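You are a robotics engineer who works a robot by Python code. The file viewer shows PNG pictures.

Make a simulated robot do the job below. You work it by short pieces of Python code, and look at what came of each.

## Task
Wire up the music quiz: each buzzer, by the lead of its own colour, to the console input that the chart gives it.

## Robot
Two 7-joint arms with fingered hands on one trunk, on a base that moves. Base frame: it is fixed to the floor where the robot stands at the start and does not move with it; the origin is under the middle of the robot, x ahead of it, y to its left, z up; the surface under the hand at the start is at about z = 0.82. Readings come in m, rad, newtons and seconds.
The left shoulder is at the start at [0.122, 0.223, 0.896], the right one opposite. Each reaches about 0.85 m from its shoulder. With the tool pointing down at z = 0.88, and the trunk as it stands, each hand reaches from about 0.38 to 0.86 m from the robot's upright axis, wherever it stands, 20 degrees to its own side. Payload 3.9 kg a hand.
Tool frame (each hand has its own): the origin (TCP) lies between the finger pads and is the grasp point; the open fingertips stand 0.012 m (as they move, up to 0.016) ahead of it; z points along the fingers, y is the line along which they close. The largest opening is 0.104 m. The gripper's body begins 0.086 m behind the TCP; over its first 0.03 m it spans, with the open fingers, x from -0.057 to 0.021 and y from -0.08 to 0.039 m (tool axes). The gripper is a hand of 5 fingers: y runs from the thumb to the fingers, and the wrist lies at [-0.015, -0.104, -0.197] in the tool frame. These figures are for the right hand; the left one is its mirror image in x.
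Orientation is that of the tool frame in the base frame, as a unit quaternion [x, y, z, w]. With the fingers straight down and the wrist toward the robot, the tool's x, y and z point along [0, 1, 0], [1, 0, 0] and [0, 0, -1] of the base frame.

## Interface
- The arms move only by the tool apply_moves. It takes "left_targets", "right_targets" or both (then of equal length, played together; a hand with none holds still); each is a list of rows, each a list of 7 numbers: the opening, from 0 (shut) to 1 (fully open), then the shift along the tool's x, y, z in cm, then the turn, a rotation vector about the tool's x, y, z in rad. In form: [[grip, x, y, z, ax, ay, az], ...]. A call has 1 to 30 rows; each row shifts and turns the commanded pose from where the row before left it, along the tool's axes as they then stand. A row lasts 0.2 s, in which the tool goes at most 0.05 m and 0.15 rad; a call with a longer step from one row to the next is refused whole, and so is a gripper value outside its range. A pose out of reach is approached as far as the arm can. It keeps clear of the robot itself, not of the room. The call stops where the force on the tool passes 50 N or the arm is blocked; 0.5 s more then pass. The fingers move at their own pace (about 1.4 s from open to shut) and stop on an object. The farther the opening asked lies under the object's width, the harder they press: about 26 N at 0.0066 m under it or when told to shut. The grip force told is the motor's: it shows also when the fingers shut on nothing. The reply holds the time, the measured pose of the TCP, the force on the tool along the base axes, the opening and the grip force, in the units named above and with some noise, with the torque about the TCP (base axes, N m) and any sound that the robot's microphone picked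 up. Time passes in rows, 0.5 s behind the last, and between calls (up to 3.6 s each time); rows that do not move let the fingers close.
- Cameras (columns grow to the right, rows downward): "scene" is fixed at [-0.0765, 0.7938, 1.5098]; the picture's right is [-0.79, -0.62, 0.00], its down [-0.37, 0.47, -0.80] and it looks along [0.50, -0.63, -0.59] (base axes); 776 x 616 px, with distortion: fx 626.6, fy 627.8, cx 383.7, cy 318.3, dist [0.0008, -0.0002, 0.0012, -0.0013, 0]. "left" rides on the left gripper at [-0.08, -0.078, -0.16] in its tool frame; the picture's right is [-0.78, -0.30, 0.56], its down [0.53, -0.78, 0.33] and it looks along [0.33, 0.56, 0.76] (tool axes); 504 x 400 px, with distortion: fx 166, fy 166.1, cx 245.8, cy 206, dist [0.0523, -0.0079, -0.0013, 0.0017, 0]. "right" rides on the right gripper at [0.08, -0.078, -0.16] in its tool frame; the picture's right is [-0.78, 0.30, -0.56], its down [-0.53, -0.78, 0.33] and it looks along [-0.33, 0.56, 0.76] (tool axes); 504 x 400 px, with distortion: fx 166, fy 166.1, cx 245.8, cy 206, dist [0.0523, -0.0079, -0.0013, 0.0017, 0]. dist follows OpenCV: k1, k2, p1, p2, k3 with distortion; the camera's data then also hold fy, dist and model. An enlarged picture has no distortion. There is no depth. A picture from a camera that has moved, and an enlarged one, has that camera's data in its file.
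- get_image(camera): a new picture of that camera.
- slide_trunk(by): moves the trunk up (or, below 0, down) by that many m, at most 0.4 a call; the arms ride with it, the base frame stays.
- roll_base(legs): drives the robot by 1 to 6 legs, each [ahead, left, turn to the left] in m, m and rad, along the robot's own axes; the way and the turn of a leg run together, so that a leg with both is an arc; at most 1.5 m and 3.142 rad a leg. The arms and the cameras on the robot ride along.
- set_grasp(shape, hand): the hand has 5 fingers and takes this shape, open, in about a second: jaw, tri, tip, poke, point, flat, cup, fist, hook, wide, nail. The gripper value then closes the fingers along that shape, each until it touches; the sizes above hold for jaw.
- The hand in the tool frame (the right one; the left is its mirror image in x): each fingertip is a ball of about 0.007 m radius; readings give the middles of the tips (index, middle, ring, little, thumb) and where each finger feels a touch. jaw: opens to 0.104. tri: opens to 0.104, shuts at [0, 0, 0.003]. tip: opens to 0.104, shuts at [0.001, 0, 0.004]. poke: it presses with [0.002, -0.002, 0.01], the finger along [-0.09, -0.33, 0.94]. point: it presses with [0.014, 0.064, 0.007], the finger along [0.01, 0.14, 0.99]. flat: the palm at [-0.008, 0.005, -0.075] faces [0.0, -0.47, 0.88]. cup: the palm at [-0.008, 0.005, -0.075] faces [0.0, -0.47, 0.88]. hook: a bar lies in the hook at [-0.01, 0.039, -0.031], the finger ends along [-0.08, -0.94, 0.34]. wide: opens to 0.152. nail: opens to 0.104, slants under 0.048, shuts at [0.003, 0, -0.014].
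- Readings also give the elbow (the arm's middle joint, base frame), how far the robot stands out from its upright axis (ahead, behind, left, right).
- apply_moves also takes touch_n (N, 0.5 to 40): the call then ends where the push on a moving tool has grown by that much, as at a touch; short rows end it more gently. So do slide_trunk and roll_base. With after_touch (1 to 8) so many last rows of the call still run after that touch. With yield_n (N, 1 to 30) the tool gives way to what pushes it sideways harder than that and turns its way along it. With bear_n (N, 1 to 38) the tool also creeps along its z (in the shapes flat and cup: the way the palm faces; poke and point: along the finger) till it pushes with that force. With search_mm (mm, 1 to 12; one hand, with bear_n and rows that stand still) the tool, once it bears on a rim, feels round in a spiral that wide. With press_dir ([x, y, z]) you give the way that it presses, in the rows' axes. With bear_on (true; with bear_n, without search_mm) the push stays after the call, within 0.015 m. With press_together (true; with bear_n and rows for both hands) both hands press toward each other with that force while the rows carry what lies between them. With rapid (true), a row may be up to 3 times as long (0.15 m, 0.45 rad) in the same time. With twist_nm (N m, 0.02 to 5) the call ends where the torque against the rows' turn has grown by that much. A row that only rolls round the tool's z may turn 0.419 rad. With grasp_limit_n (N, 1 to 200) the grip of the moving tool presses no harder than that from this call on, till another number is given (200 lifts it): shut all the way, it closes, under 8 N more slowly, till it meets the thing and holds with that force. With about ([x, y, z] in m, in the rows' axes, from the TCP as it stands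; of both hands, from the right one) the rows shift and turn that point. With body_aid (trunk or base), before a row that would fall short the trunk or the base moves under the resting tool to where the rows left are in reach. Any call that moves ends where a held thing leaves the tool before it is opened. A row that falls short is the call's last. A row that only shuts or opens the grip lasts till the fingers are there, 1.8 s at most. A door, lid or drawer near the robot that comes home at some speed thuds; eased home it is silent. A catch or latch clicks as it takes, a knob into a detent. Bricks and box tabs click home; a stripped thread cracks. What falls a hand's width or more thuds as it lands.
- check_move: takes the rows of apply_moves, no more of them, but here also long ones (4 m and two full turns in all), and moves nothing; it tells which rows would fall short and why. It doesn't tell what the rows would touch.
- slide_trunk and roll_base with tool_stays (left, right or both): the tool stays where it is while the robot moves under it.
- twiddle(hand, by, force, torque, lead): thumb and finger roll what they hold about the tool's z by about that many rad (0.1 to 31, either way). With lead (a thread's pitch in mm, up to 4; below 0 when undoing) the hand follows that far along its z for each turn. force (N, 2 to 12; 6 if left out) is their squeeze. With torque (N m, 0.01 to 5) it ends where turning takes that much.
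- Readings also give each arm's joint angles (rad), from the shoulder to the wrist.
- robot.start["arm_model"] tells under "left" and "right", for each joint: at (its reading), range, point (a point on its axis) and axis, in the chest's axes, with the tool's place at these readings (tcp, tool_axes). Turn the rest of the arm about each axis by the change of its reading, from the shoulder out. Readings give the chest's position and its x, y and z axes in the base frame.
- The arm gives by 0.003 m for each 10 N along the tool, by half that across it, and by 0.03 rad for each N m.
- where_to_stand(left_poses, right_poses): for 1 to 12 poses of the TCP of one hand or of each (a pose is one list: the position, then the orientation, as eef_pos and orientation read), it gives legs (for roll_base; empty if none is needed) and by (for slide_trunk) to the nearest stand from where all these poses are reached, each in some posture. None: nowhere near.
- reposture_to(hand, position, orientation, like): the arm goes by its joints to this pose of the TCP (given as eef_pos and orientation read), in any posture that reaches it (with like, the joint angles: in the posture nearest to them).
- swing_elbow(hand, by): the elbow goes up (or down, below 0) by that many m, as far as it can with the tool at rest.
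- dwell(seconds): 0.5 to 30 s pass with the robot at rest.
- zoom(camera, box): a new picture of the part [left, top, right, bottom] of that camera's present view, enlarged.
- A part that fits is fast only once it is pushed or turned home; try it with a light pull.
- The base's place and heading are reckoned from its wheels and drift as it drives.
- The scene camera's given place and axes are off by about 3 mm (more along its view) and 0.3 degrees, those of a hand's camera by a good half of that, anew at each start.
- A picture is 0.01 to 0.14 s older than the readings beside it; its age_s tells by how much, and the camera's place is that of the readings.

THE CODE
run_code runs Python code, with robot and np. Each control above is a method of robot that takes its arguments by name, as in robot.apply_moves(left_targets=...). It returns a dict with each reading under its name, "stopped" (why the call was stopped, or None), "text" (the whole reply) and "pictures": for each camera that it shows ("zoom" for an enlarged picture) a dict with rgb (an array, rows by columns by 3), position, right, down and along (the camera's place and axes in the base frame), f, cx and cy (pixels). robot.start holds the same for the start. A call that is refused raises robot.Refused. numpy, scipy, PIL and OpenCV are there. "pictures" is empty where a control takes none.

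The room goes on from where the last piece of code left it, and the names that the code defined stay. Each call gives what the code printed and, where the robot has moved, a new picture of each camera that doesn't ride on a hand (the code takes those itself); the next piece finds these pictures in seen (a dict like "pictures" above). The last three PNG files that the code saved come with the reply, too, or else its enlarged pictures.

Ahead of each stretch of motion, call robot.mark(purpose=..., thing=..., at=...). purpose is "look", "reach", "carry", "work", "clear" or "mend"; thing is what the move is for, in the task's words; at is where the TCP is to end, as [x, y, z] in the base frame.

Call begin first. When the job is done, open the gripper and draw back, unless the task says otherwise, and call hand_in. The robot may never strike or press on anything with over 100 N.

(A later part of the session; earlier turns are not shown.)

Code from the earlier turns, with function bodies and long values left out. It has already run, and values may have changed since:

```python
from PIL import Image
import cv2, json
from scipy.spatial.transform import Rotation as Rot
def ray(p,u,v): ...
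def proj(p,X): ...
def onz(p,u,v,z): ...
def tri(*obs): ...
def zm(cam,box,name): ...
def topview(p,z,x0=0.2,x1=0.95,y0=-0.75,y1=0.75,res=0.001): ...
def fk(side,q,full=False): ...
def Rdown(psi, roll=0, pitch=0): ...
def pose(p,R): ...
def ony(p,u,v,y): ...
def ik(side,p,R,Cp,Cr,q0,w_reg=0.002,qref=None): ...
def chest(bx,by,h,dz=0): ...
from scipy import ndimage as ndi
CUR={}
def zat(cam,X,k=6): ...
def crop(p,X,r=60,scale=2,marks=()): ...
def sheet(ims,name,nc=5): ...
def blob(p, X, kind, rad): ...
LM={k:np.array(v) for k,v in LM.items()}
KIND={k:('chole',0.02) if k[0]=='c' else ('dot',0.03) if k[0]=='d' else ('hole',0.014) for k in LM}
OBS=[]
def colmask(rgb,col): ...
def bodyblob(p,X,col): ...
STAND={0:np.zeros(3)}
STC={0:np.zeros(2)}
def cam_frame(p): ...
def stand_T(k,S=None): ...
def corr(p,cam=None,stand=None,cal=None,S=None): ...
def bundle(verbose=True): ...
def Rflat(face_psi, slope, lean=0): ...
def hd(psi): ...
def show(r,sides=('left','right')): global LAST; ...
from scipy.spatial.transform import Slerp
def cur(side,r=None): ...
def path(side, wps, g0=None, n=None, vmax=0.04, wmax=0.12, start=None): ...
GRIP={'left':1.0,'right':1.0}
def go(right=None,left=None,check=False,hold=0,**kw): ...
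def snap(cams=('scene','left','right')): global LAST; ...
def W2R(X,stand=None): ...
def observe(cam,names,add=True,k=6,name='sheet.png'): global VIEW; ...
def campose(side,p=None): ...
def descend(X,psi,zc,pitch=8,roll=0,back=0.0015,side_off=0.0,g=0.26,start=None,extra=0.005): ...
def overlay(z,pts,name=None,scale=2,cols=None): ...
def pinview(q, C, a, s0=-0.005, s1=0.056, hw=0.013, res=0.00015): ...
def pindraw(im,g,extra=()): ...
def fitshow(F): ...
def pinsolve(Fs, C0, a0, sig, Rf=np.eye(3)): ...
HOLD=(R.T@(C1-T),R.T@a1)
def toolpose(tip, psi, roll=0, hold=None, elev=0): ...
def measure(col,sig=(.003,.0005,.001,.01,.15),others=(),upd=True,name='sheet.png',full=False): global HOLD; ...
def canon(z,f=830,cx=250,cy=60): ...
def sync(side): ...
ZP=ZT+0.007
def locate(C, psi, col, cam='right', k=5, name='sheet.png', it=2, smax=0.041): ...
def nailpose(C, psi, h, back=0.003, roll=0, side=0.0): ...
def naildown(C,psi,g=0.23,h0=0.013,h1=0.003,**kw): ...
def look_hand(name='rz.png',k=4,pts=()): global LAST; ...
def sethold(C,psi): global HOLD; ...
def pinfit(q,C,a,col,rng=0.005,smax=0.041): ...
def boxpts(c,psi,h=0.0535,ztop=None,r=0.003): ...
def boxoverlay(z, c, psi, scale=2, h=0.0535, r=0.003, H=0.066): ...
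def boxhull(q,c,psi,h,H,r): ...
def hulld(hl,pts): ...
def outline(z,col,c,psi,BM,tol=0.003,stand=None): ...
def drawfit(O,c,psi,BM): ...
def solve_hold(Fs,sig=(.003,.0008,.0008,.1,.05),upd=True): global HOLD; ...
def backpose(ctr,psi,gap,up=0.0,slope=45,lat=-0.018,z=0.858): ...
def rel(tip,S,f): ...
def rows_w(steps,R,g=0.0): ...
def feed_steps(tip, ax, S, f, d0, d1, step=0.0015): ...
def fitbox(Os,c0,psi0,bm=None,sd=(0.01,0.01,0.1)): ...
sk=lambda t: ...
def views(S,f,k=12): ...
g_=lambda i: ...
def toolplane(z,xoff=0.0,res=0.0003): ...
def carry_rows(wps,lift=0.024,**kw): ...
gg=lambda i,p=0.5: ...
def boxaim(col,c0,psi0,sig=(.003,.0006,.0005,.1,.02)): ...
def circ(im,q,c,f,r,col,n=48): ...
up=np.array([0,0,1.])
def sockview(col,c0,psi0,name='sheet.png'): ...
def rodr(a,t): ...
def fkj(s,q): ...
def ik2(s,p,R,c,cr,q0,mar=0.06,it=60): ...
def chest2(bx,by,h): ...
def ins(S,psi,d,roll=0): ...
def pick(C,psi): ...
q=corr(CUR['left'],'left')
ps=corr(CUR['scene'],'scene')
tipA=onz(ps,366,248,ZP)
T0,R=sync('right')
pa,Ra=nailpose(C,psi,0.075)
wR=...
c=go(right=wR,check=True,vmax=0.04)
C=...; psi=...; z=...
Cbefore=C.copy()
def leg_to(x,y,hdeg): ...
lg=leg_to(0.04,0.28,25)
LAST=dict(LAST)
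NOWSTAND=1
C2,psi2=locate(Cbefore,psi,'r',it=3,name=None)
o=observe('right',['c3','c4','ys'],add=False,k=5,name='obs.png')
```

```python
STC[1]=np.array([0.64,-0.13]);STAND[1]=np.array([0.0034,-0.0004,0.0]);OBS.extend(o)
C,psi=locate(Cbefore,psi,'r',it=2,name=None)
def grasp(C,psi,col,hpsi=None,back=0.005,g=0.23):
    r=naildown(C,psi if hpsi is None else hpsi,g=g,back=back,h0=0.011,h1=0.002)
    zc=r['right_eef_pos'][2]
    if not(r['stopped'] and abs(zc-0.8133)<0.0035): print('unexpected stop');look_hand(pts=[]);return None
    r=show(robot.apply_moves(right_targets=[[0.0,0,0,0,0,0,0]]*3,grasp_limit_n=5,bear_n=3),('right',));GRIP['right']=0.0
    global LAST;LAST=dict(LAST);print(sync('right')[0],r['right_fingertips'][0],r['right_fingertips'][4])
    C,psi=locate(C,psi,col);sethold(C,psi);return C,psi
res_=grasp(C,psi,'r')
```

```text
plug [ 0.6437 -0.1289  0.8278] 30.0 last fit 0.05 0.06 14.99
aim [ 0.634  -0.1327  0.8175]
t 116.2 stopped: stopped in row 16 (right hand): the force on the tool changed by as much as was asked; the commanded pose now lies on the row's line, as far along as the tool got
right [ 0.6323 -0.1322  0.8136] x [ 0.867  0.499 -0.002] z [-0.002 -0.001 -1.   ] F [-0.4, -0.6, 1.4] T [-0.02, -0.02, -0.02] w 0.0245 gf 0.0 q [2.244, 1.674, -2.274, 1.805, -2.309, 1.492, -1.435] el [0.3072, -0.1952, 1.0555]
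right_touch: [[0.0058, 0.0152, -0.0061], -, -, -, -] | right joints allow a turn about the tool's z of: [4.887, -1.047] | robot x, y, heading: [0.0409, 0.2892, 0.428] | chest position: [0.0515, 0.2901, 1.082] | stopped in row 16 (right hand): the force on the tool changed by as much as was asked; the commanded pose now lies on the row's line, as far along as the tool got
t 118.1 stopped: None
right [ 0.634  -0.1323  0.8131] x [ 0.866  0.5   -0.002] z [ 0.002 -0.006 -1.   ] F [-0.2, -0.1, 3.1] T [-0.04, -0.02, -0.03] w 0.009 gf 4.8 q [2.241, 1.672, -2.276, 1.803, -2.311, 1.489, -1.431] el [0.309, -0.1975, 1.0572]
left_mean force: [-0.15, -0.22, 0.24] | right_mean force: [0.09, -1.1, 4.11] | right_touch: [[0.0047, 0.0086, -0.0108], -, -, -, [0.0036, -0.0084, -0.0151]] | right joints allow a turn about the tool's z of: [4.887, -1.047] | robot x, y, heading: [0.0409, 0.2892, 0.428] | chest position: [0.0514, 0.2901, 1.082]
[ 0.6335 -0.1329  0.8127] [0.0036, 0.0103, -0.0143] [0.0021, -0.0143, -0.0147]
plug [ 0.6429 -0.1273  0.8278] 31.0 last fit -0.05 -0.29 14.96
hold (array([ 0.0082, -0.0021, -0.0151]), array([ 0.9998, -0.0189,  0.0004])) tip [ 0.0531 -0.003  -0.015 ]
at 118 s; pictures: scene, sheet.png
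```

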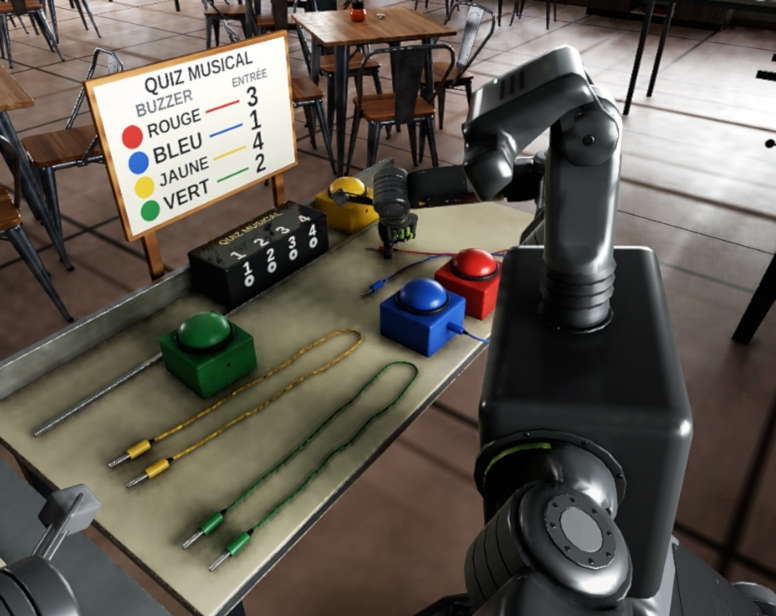

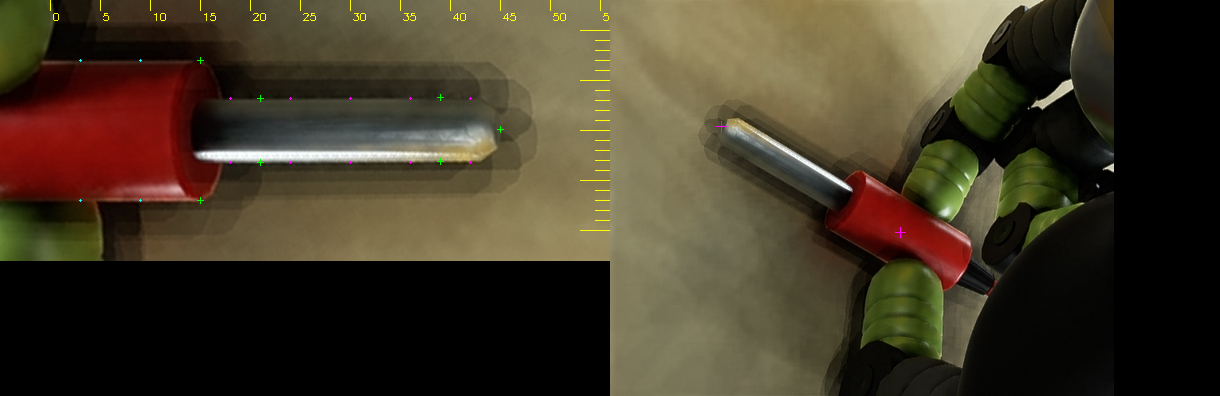

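```python
def tpw(tip,psi,roll=0):
    T,R=toolpose(tip,psi,roll);Rw,_=stand_T(NOWSTAND);return W2R(T),Rw.T@R
fc=hd(1.6);lc=np.cross([0,0,1],fc)
T,R=sync('right');Tp,Rp=tpw(LM['c3']-fc*0.047,1.6,28)
sl_=Slerp([0,1],Rot.from_matrix([R,Rp]))
wR=[(T+[0,0,0.02],R,0),(T+[0,0.02,0.05],sl_(0.15).as_matrix(),0),(Tp+[-0.002,-0.05,0.02],sl_(0.75).as_matrix(),0),(Tp,Rp,0)]
c=go(right=wR,check=True,vmax=0.022,wmax=0.09)
def aim(col,nm,f,sig=(.003,.0006,.0006,.1,.03),own_sock=True,others=('scene',),smax=0.041):
    # pin and socket measured in the same pictures; returns the tip's offset from the socket
    snap();T,R=campose('right');Rw,tw=stand_T(NOWSTAND);T=Rw@T+tw;R=Rw@R;C=T+R@HOLD[0];a=R@HOLD[1];S=LM[nm];Fs=[];ims=[];ims2=[]
    for cam in ('right',)+tuple(others):
        cv=lambda X:X if cam=='scene' else W2R(X)
        z=zat(cam,cv(C+a*0.022),5 if cam=='right' else 8);q=corr(z);sh=np.zeros(3)
        if cam=='scene' or own_sock:
            zs=zat(cam,cv(S),6 if cam=='right' else 8);qs=corr(zs);c=sockfind(qs,S,f,nm)
            if c is not None:
                o_,d_=ray(qs,*c);sh=(S-o_)-d_*((S-o_)@d_);q['position']=q['position']+sh;print(cam,'socket shift mm',(rel(sh,np.zeros(3),f)*1e3).round(1))
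            else: print(cam,'socket not found')
            ims2.append(gg(crop(qs,S,65,2,[(proj(qs,S),(0,255,0))]+([(c,(255,0,255))] if c is not None else [])),0.8))
        F=pinfit(q,C,a,col,smax=smax);F['sd']=0.00025 if cam=='right' else 0.0004;F['z']=z
        if cam!='right':F['sb']=np.nan
        Fs.append(F);F['im']=gg(F['im'],0.7);ims.append(fitshow(F));print(cam,'t0',round(F['t0']*1e3,2),'k',round(np.degrees(F['k']),2),'sb',round(F['sb']*1e3,2),'n',rel(F['n'],np.zeros(3),f).round(2))
    if ims2: ims.append(np.hstack(ims2))
    sheet(ims,'sheet.png',2);return Fs
def sockfind(q,S,f,nm):
    # rectify the face round the socket and find the ring by its symmetry
    l=np.cross([0,0,1],f);res=0.0001;U,V=np.meshgrid(np.arange(-0.016,0.016,res),np.arange(-0.016,0.016,res))
    W=S+U[...,None]*l+V[...,None]*np.array([0,0,1.]);uv=proj(q,W.reshape(-1,3)).reshape(U.shape+(2,)).astype(np.float32)
    return blob(q,S,*KIND[nm])
if c['text'].startswith('every'):
    robot.mark(purpose='carry',thing='red lead',at=[float(x) for x in tpw(LM['c3'],1.6,28)[0]])
    r=go(right=wR,vmax=0.022,wmax=0.09,grasp_limit_n=6.5,hold=1);LAST=dict(LAST);print(r['right_fingertips'][0],r['right_fingertips'][4],sync('right')[0]-Tp)
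    Fs=aim('r','c3',fc)
    Image.fromarray(gg(cv2.resize(CUR['right']['rgb'],None,fx=1.5,fy=1.5,interpolation=cv2.INTER_CUBIC),0.8)).save('right.png')
```

```text
14 rows: every row is in reach
right fingertips at the last pose, as now bent (base frame): [[0.642, 0.04, 0.854], [0.631, 0.033, 0.897], [0.614, 0.033, 0.906], [0.603, 0.03, 0.91], [0.641, 0.062, 0.866]]
t 121.7 stopped: None
right [0.6385 0.0551 0.8468] x [ 1.     0.015 -0.011] z [-0.016  0.47  -0.883] F [0.1, 0.1, 0.1] T [-0.03, 0.01, 0.0] w 0.0086 gf 6.6 q [2.108, 1.323, -2.084, 1.7, -1.595, 1.557, -0.803] el [0.3956, -0.1414, 1.1086]
right_touch: [[0.0032, 0.0054, -0.0135], -, -, -, [0.0025, -0.0078, -0.015]] | right joints allow a turn about the tool's z of: [4.189, -1.745] | robot x, y, heading: [0.0409, 0.2893, 0.428] | chest position: [0.0525, 0.2913, 1.0823]
[0.0036, 0.0103, -0.0143] [0.0017, -0.0142, -0.0153] [ 0.0017 -0.0002 -0.001 ]
right socket shift mm [-1.7  0.5 -0.2]
right t0 -1.65 k -2.18 sb 13.26 n [ 0.   -1.   -0.01]
scene socket shift mm [-0.  -0.1  0. ]
scene t0 -3.15 k 1.09 sb nan n [ 0.   -0.65  0.76]
at 122 s; pictures: scene, sheet.png, right.png
```

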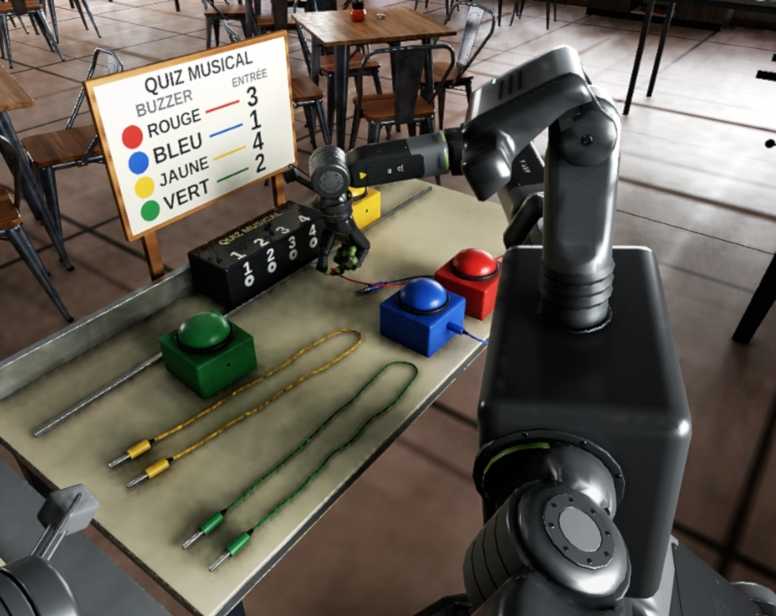

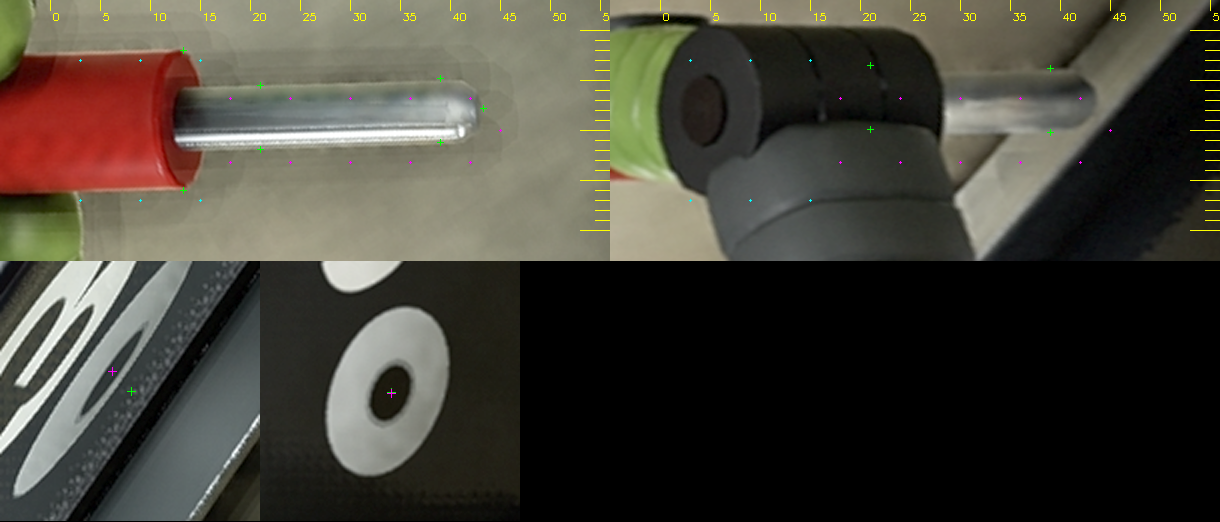

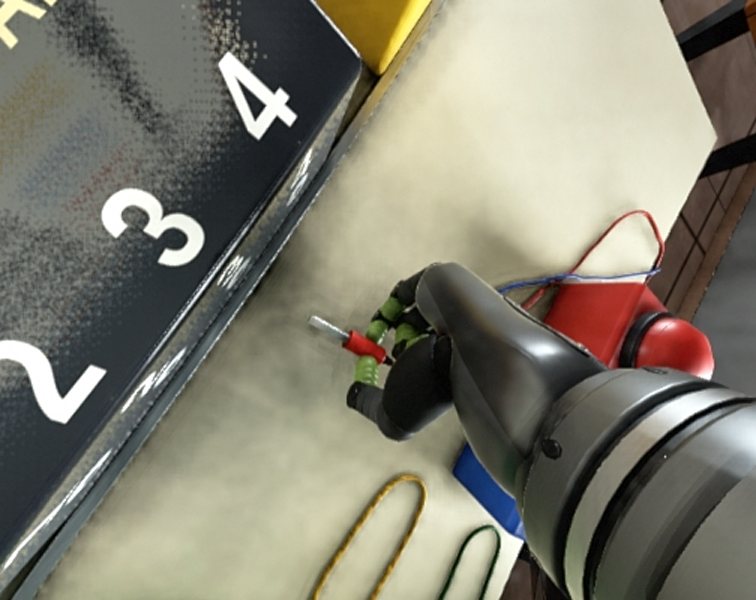

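```python
SIG=(.003,.0015,.0015,.05,.04)
def topref(nm,sh=np.zeros(3),ztop=0.9075):
    S=LM[nm];c=np.r_[S[:2],ztop]+fc*0.022;z=zat('right',W2R(c),2.5);q=corr(z);q['position']=q['position']+sh
    res=0.0002;U,V=np.meshgrid(np.arange(-0.022,0.022,res),np.arange(-0.022,0.022,res))
    W=c+U[...,None]*lc+V[...,None]*fc;uv=proj(q,W.reshape(-1,3)).reshape(U.shape+(2,)).astype(np.float32)
    im=cv2.remap(q['rgb'],uv[...,0],uv[...,1],cv2.INTER_LINEAR).min(2).astype(np.float32);ok=cv2.remap(np.ones(q['rgb'].shape[:2],np.float32),uv[...,0],uv[...,1],cv2.INTER_NEAREST)>0.5
    im=ndi.gaussian_filter(im,1);th=np.percentile(im[ok],99)*0.78
    return ndi.gaussian_filter((im>th).astype(np.float32),1.5),ok
def topshift(ref,nm):
    cur_,ok=topref(nm);a,oka=ref;best=[]
    m=ndi.binary_erosion(ok&oka,iterations=26)
    sc=np.array([[((np.roll(cur_,(-i,-j),(0,1))-a)**2)[m].sum() for j in range(-25,26)] for i in range(-25,26)])
    i,j=np.unravel_index(sc.argmin(),sc.shape);sh=-((i-25)*fc+(j-25)*lc)*0.0002
    print('top shift mm',(rel(sh,np.zeros(3),fc)*1e3).round(1),'score',(sc.min()/np.median(sc)).round(2));return sh,np.hstack([a,cur_])
def sh_of(F): return F['q']['position']-corr(F['z'])['position']
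Fs[0].update(t0=-0.00162,k=-0.027);Fs[1].update(t0=-0.0028,k=-0.015)
REF=topref('c3',sh_of(Fs[0]))
H0=HOLD;tip,ax=solve_hold(Fs,sig=SIG);print('tip rel',(rel(tip,LM['c3'],fc)*1e3).round(1))
def shift_tip(d,n=None,**kw):
    T,R=sync('right');Rw,_=stand_T(NOWSTAND);return go(right=[(T+Rw.T@d,R,0)],vmax=0.011,hold=1,**kw)
r=shift_tip(LM['c3']-fc*0.006-tip);LAST=dict(LAST);sync('right')
def aim2(col,nm,f,ref):
    Fs=aim(col,nm,f,own_sock=False);sh,im=topshift(ref,nm);Fs[0]['q']['position']=Fs[0]['q']['position']+sh
    return Fs
Fs=aim2('r','c3',fc,REF);tip,ax=solve_hold(Fs,sig=SIG,upd=False);print('tip rel',(rel(tip,LM['c3'],fc)*1e3).round(1))
```

```text
hold [ 0.0057 -0.002  -0.013 ] [ 0.9991 -0.0406  0.0138] tip(tool) [ 0.0507 -0.0038 -0.0123] tip(world) [0.6928 0.0521 0.8583] yaw,elev [ 3.1 -0.1]
tip rel [-47.7   1.8  -3. ]
t 123.3 stopped: None
right [0.6784 0.0561 0.8483] x [ 1.     0.015 -0.011] z [-0.016  0.47  -0.883] F [0.0, -0.8, 0.4] T [-0.02, -0.02, 0.02] w 0.0086 gf 6.5 q [2.058, 1.208, -2.08, 1.497, -1.546, 1.513, -0.899] el [0.4231, -0.1163, 1.1194]
right_touch: [[0.0026, 0.0069, -0.0148], -, -, -, [0.0026, -0.0078, -0.0145]] | right joints allow a turn about the tool's z of: [1.571, -1.745] | robot x, y, heading: [0.0409, 0.2892, 0.428] | chest position: [0.0511, 0.2901, 1.0866]
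right t0 0.5 k -0.63 sb 16.54 n [ 0.03 -1.   -0.03]
scene socket not found
scene t0 -1.2 k 2.12 sb nan n [ 0.02 -0.64  0.77]
top shift mm [-0.  1. -0.] score 0.0
hold [ 0.0066 -0.0002 -0.0107] [ 0.9976 -0.0655 -0.0229] tip(tool) [ 0.0515 -0.0032 -0.0117] tip(world) [0.7346 0.0537 0.8595] yaw,elev [3.5 2.4]
tip rel [-5.9  2.2 -1.8]
at 123 s; pictures: scene, sheet.png
```

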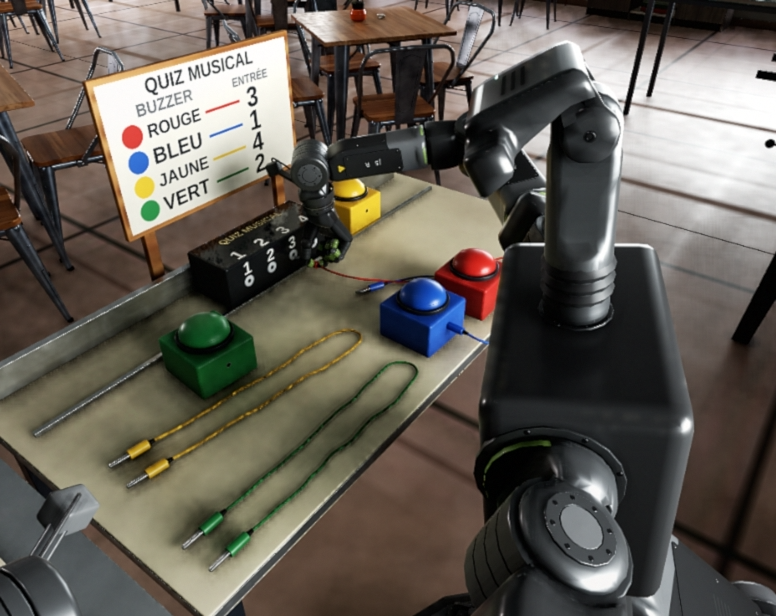

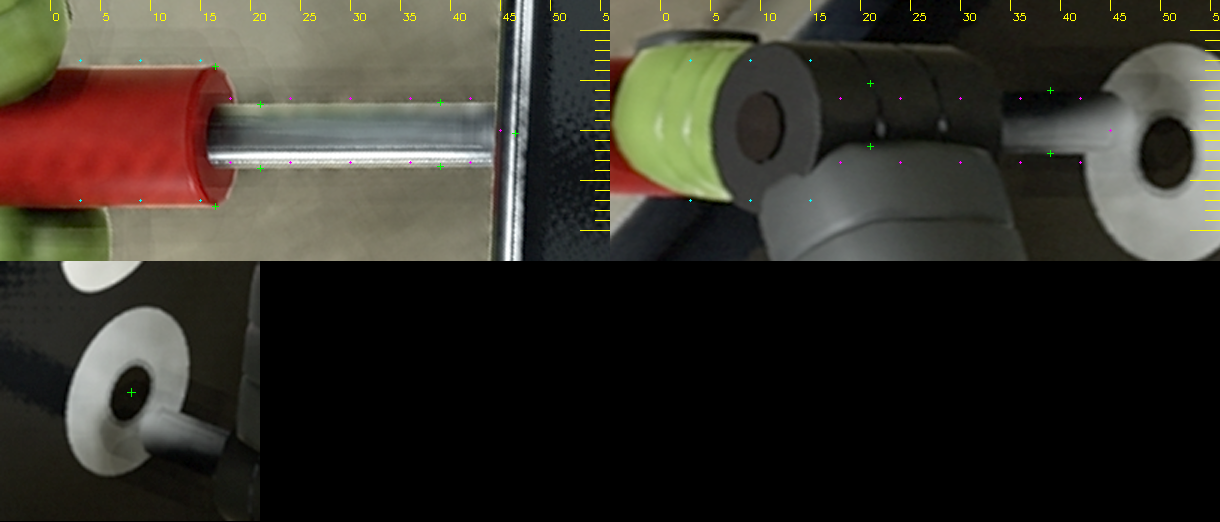

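```python
T,R=sync('right')
robot.mark(purpose='work',thing='red lead',at=[float(x) for x in T+fc*0.036])
def nudge(d,f=None,n=2,**kw):
    f=fc if f is None else f;l=np.cross([0,0,1],f);T,R=sync('right');v=(f*d[0]+l*d[1]+up*d[2])*1e-3
    r=show(robot.apply_moves(right_targets=rows_w([v/n]*n+[v*0],R),**kw),('right',));global LAST;LAST=dict(LAST);print('moved',(rel(sync('right')[0],T,f)*1e3).round(1));return r
r=nudge([3.0,-2.2,2.0])
Fs=aim2('r','c3',fc,REF)
```

```text
t 124.2 stopped: None
right [0.6823 0.055  0.8515] x [ 1.     0.015 -0.011] z [-0.016  0.47  -0.883] F [0.1, -0.2, 0.1] T [-0.01, 0.0, 0.01] w 0.0089 gf 6.5 q [2.059, 1.206, -2.079, 1.484, -1.546, 1.518, -0.909] el [0.4231, -0.1163, 1.1194]
right_touch: [[0.0039, 0.0058, -0.0139], -, -, -, [0.0016, -0.0077, -0.0149]] | right joints allow a turn about the tool's z of: [1.396, -1.745] | robot x, y, heading: [0.0409, 0.2892, 0.428] | chest position: [0.0509, 0.29, 1.0866]
moved [ 1.3 -2.2  2. ]
right t0 1.3 k 0.74 sb 17.03 n [ 0.03 -1.   -0.03]
scene socket not found
scene t0 -0.5 k 2.12 sb nan n [ 0.02 -0.63  0.77]
top shift mm [1.8 0.4 0. ] score 0.0
at 124 s; pictures: scene, sheet.png
```

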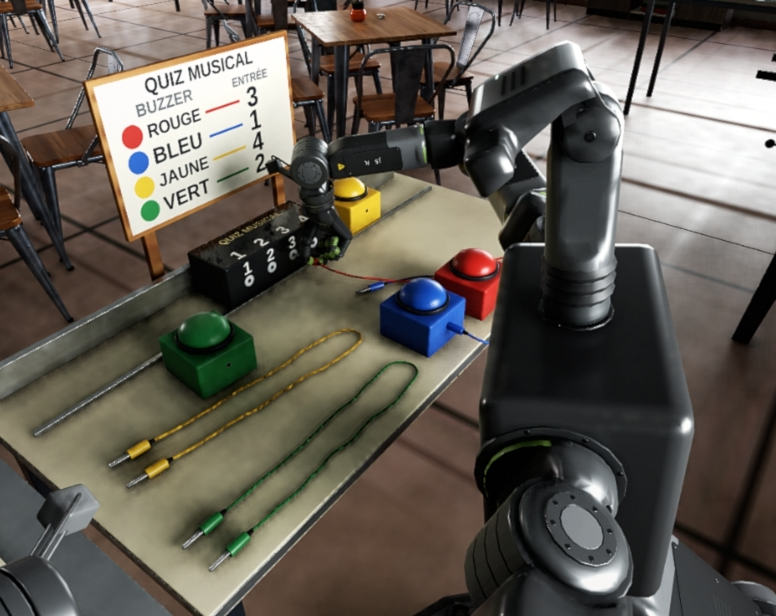

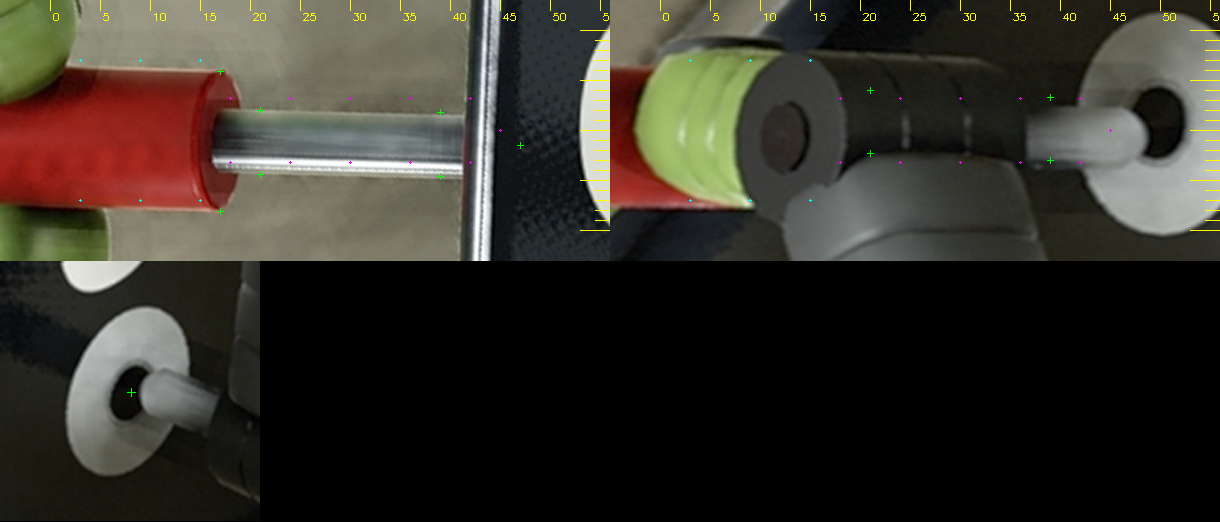

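```python
Fs[1].update(t0=0.0007,k=0.0)
tip,ax=solve_hold(Fs,sig=(.003,.003,.003,.05,.03),upd=False);e=rel(tip,LM['c3'],fc)*1e3;print('tip rel',e.round(1))
def feed(e,f,depth=0.009,gain=0.8,touch=3):
    l=np.cross([0,0,1],f);T,R=sync('right');gap=-e[0]*1e-3
    st=[(-l*e[1]-up*e[2])*1e-3*gain+f*min(0.0005,gap/3),f*0];d=-gap+min(0.0005,gap/3)
    while d<0.003: st.append(f*0.001);d+=0.001
    while d<depth: st.append(f*0.0015);d+=0.0015
    r=show(robot.apply_moves(right_targets=rows_w(st,R),touch_n=touch),('right',));global LAST;LAST=dict(LAST);print('moved',(rel(sync('right')[0],T,f)*1e3).round(1));return r
r=feed(e,fc)
zs,zr=views(LM['c3'],fc)
```

```text
hold [ 0.0078 -0.0012 -0.0134] [ 0.9995 -0.0254  0.0162] tip(tool) [ 0.0528 -0.0024 -0.0127] tip(world) [0.7373 0.0503 0.8621] yaw,elev [ 2.4 -0.6]
tip rel [-3.4 -1.3  0.8]
t 126.9 stopped: None
right [0.6937 0.0541 0.849 ] x [ 1.     0.013 -0.011] z [-0.016  0.47  -0.883] F [-0.9, 0.2, -0.5] T [-0.03, 0.02, 0.03] w 0.0091 gf 6.8 q [2.039, 1.171, -2.072, 1.421, -1.532, 1.508, -0.939] el [0.4284, -0.1058, 1.12]
right_touch: [[0.0039, 0.0057, -0.014], -, -, -, [0.0026, -0.0088, -0.0157]] | right joints allow a turn about the tool's z of: [1.222, -1.745] | robot x, y, heading: [0.0409, 0.2892, 0.428] | chest position: [0.0509, 0.2901, 1.0866]
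moved [13.8  0.3 -0.4]
at 127 s; pictures: scene, views.png
```

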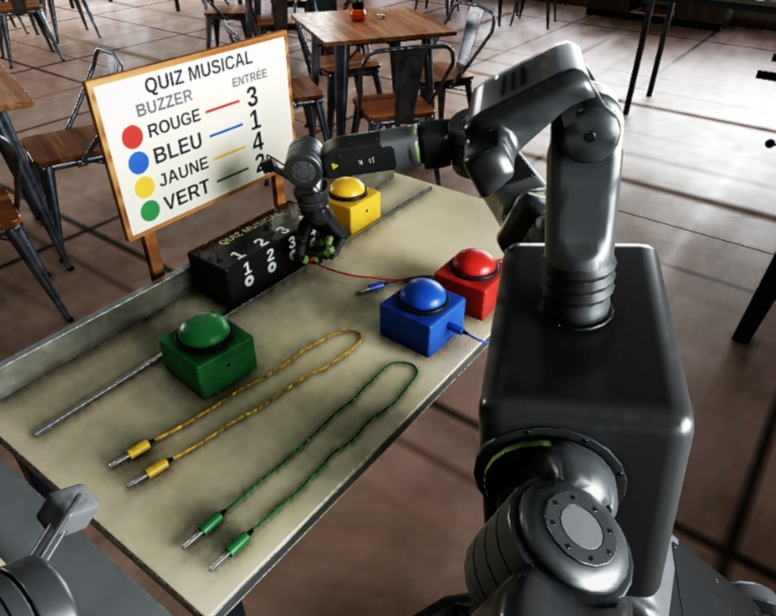

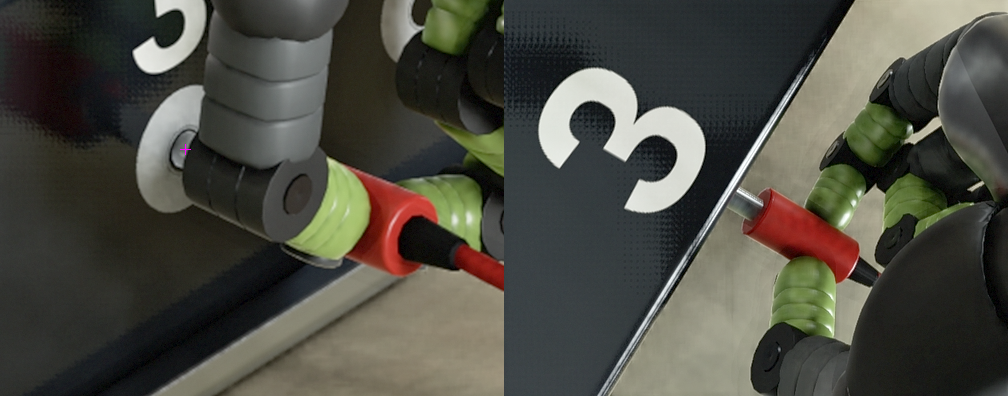

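```python
def firm(f,d=0.005):
    T,R=sync('right');r=show(robot.apply_moves(right_targets=rows_w([f*0]+[f*d/4]*4+[f*0]*3,R),grasp_limit_n=24,touch_n=12),('right',))
    global LAST;LAST=dict(LAST);Fm=np.array(r.get('right_mean force',r['right_wrist_force']));print('moved',(rel(sync('right')[0],T,f)*1e3).round(1),'force (in,left,up)',rel(Fm,np.zeros(3),f).round(1));return rel(Fm,np.zeros(3),f)
Fm=firm(fc)
```

```text
t 128.7 stopped: None
right [0.696  0.0548 0.8498] x [ 1.     0.011 -0.012] z [-0.016  0.471 -0.882] F [-5.4, -0.6, -1.2] T [0.01, -0.02, -0.05] w 0.007 gf 23.8 q [2.032, 1.162, -2.068, 1.403, -1.529, 1.506, -0.948] el [0.4298, -0.1064, 1.1188]
left_mean force: [0.41, -0.12, -0.06] | right_mean force: [-5.43, -0.41, -1.12] | right_touch: [[0.0048, 0.0065, -0.0141], -, -, -, [0.0022, -0.009, -0.0153]] | right joints allow a turn about the tool's z of: [1.222, -1.745] | robot x, y, heading: [0.0408, 0.2892, 0.428] | chest position: [0.0513, 0.2903, 1.0855]
moved [ 0.7 -0.7  0.6] force (in,left,up) [-5.4 -0.3 -1.1]
at 129 s; pictures: scene
```

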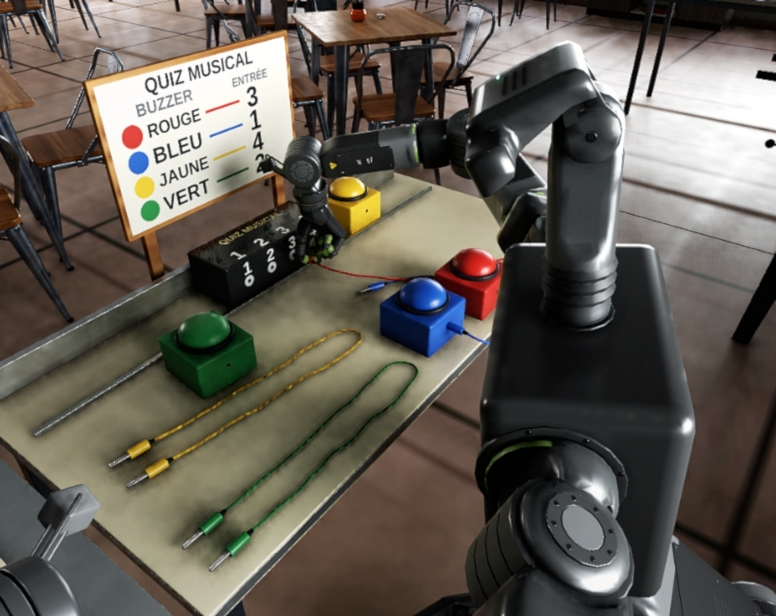

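```python
def press(f,d,Fm=None,touch=17,step=0.0014):
    l=np.cross([0,0,1],f);T,R=sync('right');n=int(np.ceil(d/step));c=np.zeros(3) if Fm is None else np.clip((l*Fm[1]+up*Fm[2])*0.0005,-0.0015,0.0015)
    st=[f*d/n+(c/3 if i<3 else 0) for i in range(n)]+[f*0]*2
    r=show(robot.apply_moves(right_targets=rows_w(st,R),touch_n=touch),('right',));global LAST;LAST=dict(LAST);print('moved',(rel(sync('right')[0],T,f)*1e3).round(1));return r
r=press(fc,0.025,Fm)
zs,zr=views(LM['c3'],fc)
```

```text
t 133.0 stopped: None
right [0.7186 0.0555 0.85  ] x [ 1.     0.009 -0.01 ] z [-0.013  0.47  -0.883] F [-16.4, 0.9, -1.2] T [0.0, -0.2, -0.2] w 0.0062 gf 24.0 q [1.991, 1.094, -2.054, 1.272, -1.503, 1.494, -1.011] el [0.4465, -0.086, 1.1205]
left_mean force: [-0.03, 0.01, 0.05] | right_mean force: [-17.43, 1.5, -1.76] | right_touch: [[0.003, 0.0057, -0.0143], -, -, -, [0.0005, -0.0075, -0.0151]] | right joints allow a turn about the tool's z of: [0.873, -1.571] | robot x, y, heading: [0.0407, 0.2893, 0.428] | chest position: [0.0486, 0.2898, 1.0853] | heard: snap
moved [23.7  0.3 -0.6]
at 133 s; pictures: scene, views.png
```

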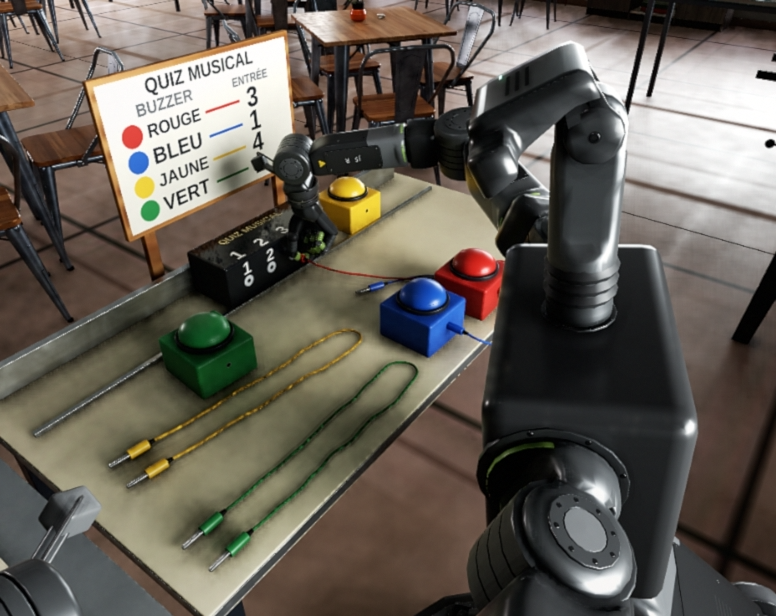

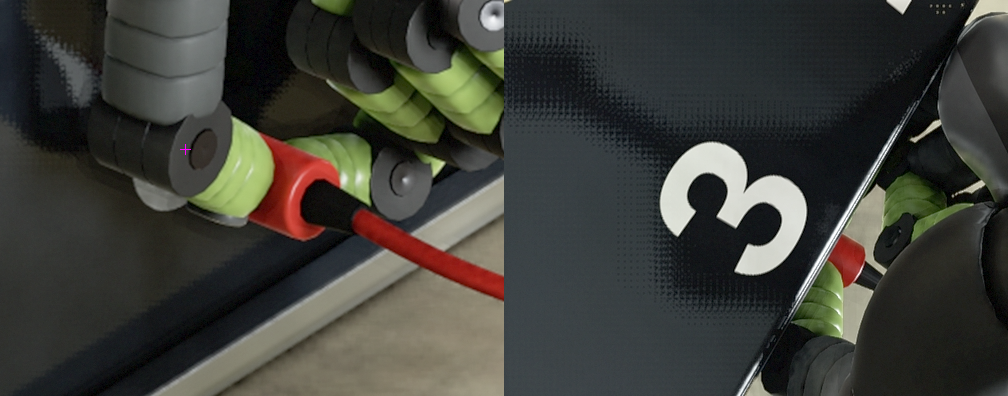

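```python
def mf(r,f): return rel(np.array(r.get('right_mean force',r['right_wrist_force'])),np.zeros(3),f)
T,R=sync('right')
r=show(robot.apply_moves(right_targets=rows_w([-fc*0.0025]*2+[fc*0]*2,R)),('right',));LAST=dict(LAST);print(rel(sync('right')[0],T,fc)*1e3,mf(r,fc))
```

```text
t 133.8 stopped: None
right [0.7178 0.0568 0.8504] x [ 1.     0.011 -0.012] z [-0.016  0.47  -0.883] F [-8.0, 1.0, 0.3] T [-0.03, -0.09, -0.11] w 0.0062 gf 24.1 q [1.995, 1.103, -2.053, 1.288, -1.508, 1.496, -1.002] el [0.441, -0.0884, 1.1223]
left_mean force: [-0.44, -0.02, -0.57] | right_mean force: [-8.82, 1.69, -0.14] | right_touch: [[0.0028, 0.0064, -0.0142], -, -, -, [0.0014, -0.0077, -0.0145]] | right joints allow a turn about the tool's z of: [0.873, -1.571] | robot x, y, heading: [0.041, 0.2893, 0.428] | chest position: [0.0511, 0.2912, 1.084]
[-2.2258  1.9856  0.3033] [-8.7694  1.9356 -0.14  ]
at 134 s; pictures: scene
```

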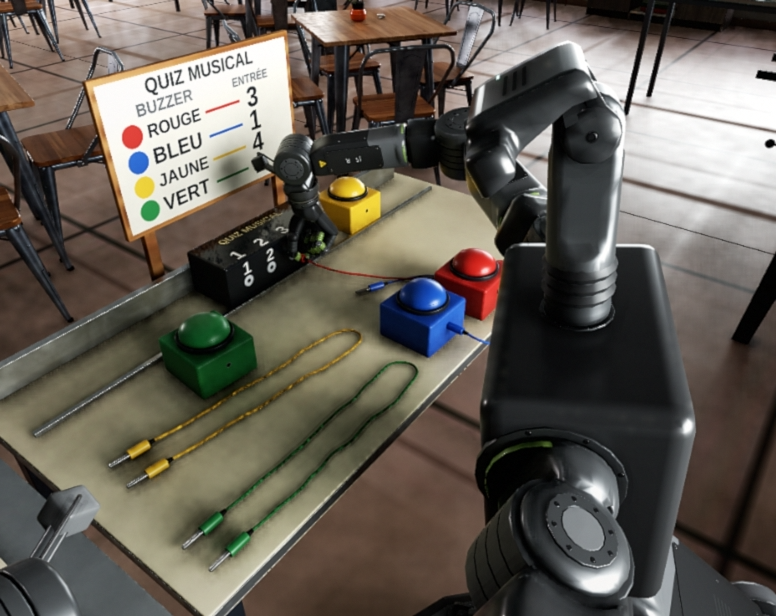

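```python
def pull(f,d):
    T,R=sync('right');n=max(2,int(np.ceil(d/0.003)));r=show(robot.apply_moves(right_targets=rows_w([-f*d/n]*n+[f*0]*2,R)),('right',))
    global LAST;LAST=dict(LAST);print('moved',(rel(sync('right')[0],T,f)*1e3).round(1),'force',mf(r,f).round(1));return r
r=pull(fc,0.0068)
snap();z=zat('scene',[0.58,-0.03,0.83],5);Image.fromarray(gg(topview(corr(z),ZP,0.5,0.72,-0.16,0.08,0.0004),0.8)).save('top.png')
```

```text
t 135.1 stopped: None
right [0.7153 0.0552 0.8503] x [ 1.     0.017 -0.01 ] z [-0.017  0.473 -0.881] F [4.4, 1.0, -0.8] T [-0.04, 0.02, 0.0] w 0.0063 gf 23.9 q [2.002, 1.119, -2.051, 1.316, -1.517, 1.497, -0.991] el [0.4394, -0.0928, 1.119]
left_mean force: [0.1, -0.14, 0.06] | right_mean force: [5.08, 0.42, -0.54] | right_touch: [[0.0031, 0.0054, -0.0138], -, -, -, [0.0034, -0.0078, -0.0148]] | right joints allow a turn about the tool's z of: [1.047, -1.745] | robot x, y, heading: [0.041, 0.2892, 0.428] | chest position: [0.0523, 0.2915, 1.0852]
moved [-1.  -0.9 -1.4] force [ 5.1  0.3 -0.5]
at 135 s; pictures: scene, top.png
```

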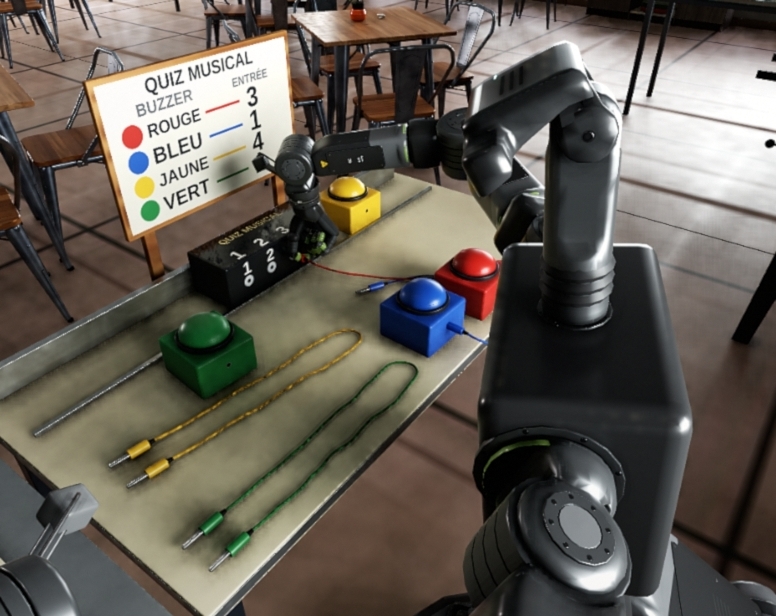

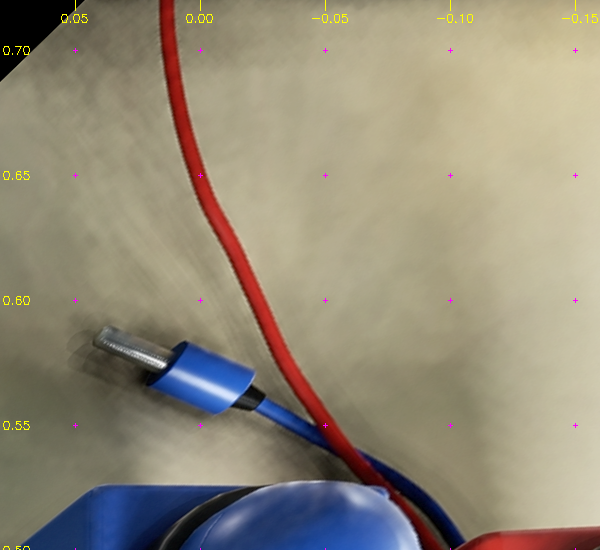

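```python
def release(thing,g=0.3):
    global LAST
    T0,R=sync('right');robot.mark(purpose='clear',thing=thing,at=[float(x) for x in T0-R[:,2]*0.035-R[:,0]*0.012])
    r=show(robot.apply_moves(right_targets=[[g,0,0,0,0,0,0]]),());GRIP['right']=g;LAST=dict(LAST);T0,R=sync('right')
    return (T0-R[:,2]*0.03-R[:,0]*0.01,R,g)
def between(Ra,Rb,t): return Slerp([0,1],Rot.from_matrix([Ra,Rb]))(t).as_matrix()
w0=release('red lead')
C=np.array([0.569,0.0,ZP]);psi=68;pa,Ra=nailpose(C,psi,0.055)
wR=[w0,(np.array([0.63,0.025,0.905]),between(w0[1],Ra,0.5),0.26),(pa,Ra,0.23)]
c=go(right=wR,check=True,vmax=0.035)
if c['text'].startswith('every'):
    robot.mark(purpose='reach',thing='blue lead',at=[float(x) for x in nailpose(C,psi,0.007)[0]])
    r=go(right=wR,vmax=0.035,hold=1);LAST=dict(LAST);sync('right');snap()
    C,psi=locate(C,psi,'b',it=3)
    o=observe('right',['c1','c2','c4','ys'],add=False,k=5,name='obs.png')
    o2=observe('scene',['c1','c2','c4'],add=False,k=6,name='obs2.png')
    z=zat('scene',LM['c3']-fc*0.02,8);sheet([gg(z['rgb'],0.7)[100:500],CUR['right']['rgb']],'both.png',2)
```

```text
t 137.5 stopped: None
left_mean force: [-0.01, -0.07, 0.17] | right_mean force: [0.4, 0.11, 0.22] | right joints allow a turn about the tool's z of: [1.047, -1.571] | robot x, y, heading: [0.0409, 0.2892, 0.428] | chest position: [0.0525, 0.2907, 1.0859]
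15 rows: every row is in reach
right fingertips at the last pose, as now bent (base frame): [[0.583, -0.012, 0.876], [0.554, -0.011, 0.91], [0.546, -0.026, 0.92], [0.54, -0.037, 0.926], [0.54, 0.005, 0.878]]
t 141.1 stopped: None
right [ 0.561  -0.0046  0.8645] x [0.368 0.93  0.001] z [-0.001  0.002 -1.   ] F [-0.5, -0.4, 0.1] T [0.02, 0.02, -0.01] w 0.0253 gf 0.0 q [2.204, 1.831, -2.073, 2.311, -2.295, 1.48, -1.822] el [0.2624, -0.2116, 1.0391]
right joints allow a turn about the tool's z of: [5.236, -0.873] | robot x, y, heading: [0.0409, 0.2893, 0.428] | chest position: [0.0508, 0.2894, 1.0866]
plug [ 0.5695 -0.0021  0.8278] 66.7 last fit -0.0 -0.11 15.0
right c1 off mm [ 1.33 -1.3 ]
right c2 off mm [ 1.15 -1.08]
right c4 off mm [ 1.26 -0.33]
right ys off mm [1.77 0.74]
scene c1 off mm [-0.69 -0.31]
scene c2 off mm [-0.63 -0.22]
scene c4 off mm [-0.49  0.04]
at 141 s; pictures: scene, obs.png, obs2.png, both.png
```

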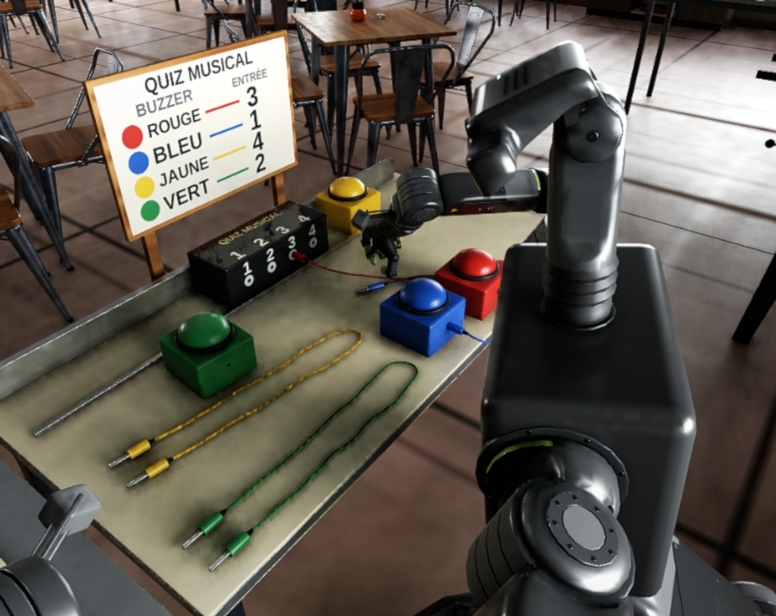

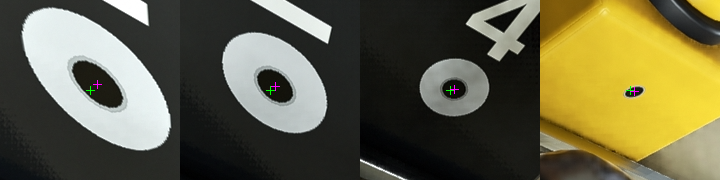

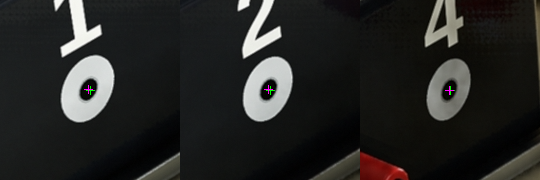

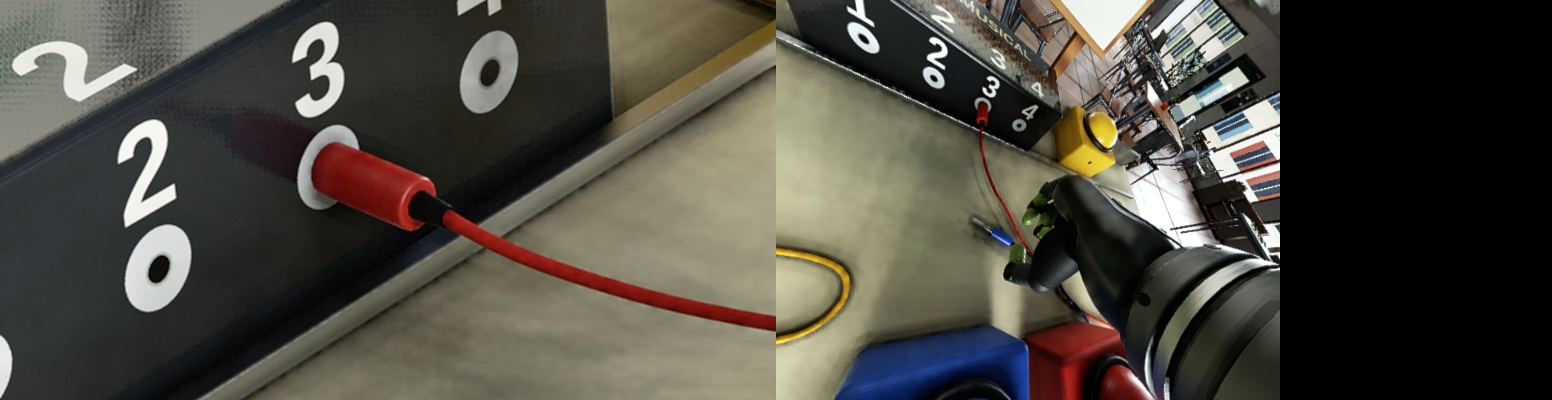

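```python
for k in ('c1','c2','c3','c4'): LM[k]=LM[k]+fc*0.0009
res_=grasp(C,psi,'b')
```

```text
aim [ 0.5636 -0.0088  0.8175]
t 144.4 stopped: stopped in row 10 (right hand): the force on the tool changed by as much as was asked; the commanded pose now lies on the row's line, as far along as the tool got
right [ 0.5645 -0.0104  0.8165] x [ 0.397  0.918 -0.005] z [-0.005 -0.003 -1.   ] F [1.2, 0.2, 0.1] T [0.02, 0.0, 0.01] w 0.0248 gf 0.1 q [2.107, 1.803, -2.171, 2.269, -2.412, 1.361, -1.705] el [0.2685, -0.2092, 1.0489]
right joints allow a turn about the tool's z of: [5.236, -0.873] | robot x, y, heading: [0.0409, 0.2893, 0.428] | chest position: [0.0509, 0.2895, 1.0866] | stopped in row 10 (right hand): the force on the tool changed by as much as was asked; the commanded pose now lies on the row's line, as far along as the tool got
t 146.4 stopped: None
right [ 0.5643 -0.0105  0.8161] x [ 0.404  0.915 -0.002] z [-0.004 -0.001 -1.   ] F [0.9, 0.2, 2.6] T [0.02, 0.0, 0.01] w 0.0086 gf 5.5 q [2.103, 1.805, -2.171, 2.267, -2.41, 1.358, -1.698] el [0.2685, -0.2092, 1.0489]
left_mean force: [-0.08, -0.06, 0.12] | right_mean force: [1.0, 0.09, 1.7] | right_touch: [[0.0026, 0.0061, -0.0103], -, -, -, [0.0023, -0.0083, -0.0122]] | right joints allow a turn about the tool's z of: [5.236, -0.873] | robot x, y, heading: [0.0408, 0.2892, 0.428] | chest position: [0.0506, 0.2896, 1.0867]
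[ 0.5637 -0.0111  0.8165] [0.0041, 0.0109, -0.0138] [0.0028, -0.0127, -0.0151]
plug [ 0.5698 -0.0017  0.8278] 64.4 last fit -0.0 -0.11 15.06
hold (array([ 0.0101, -0.0016, -0.0113]), array([0.9994, 0.0339, 0.0008])) tip [ 0.0551 -0.     -0.0112]
at 146 s; pictures: scene, sheet.png
```

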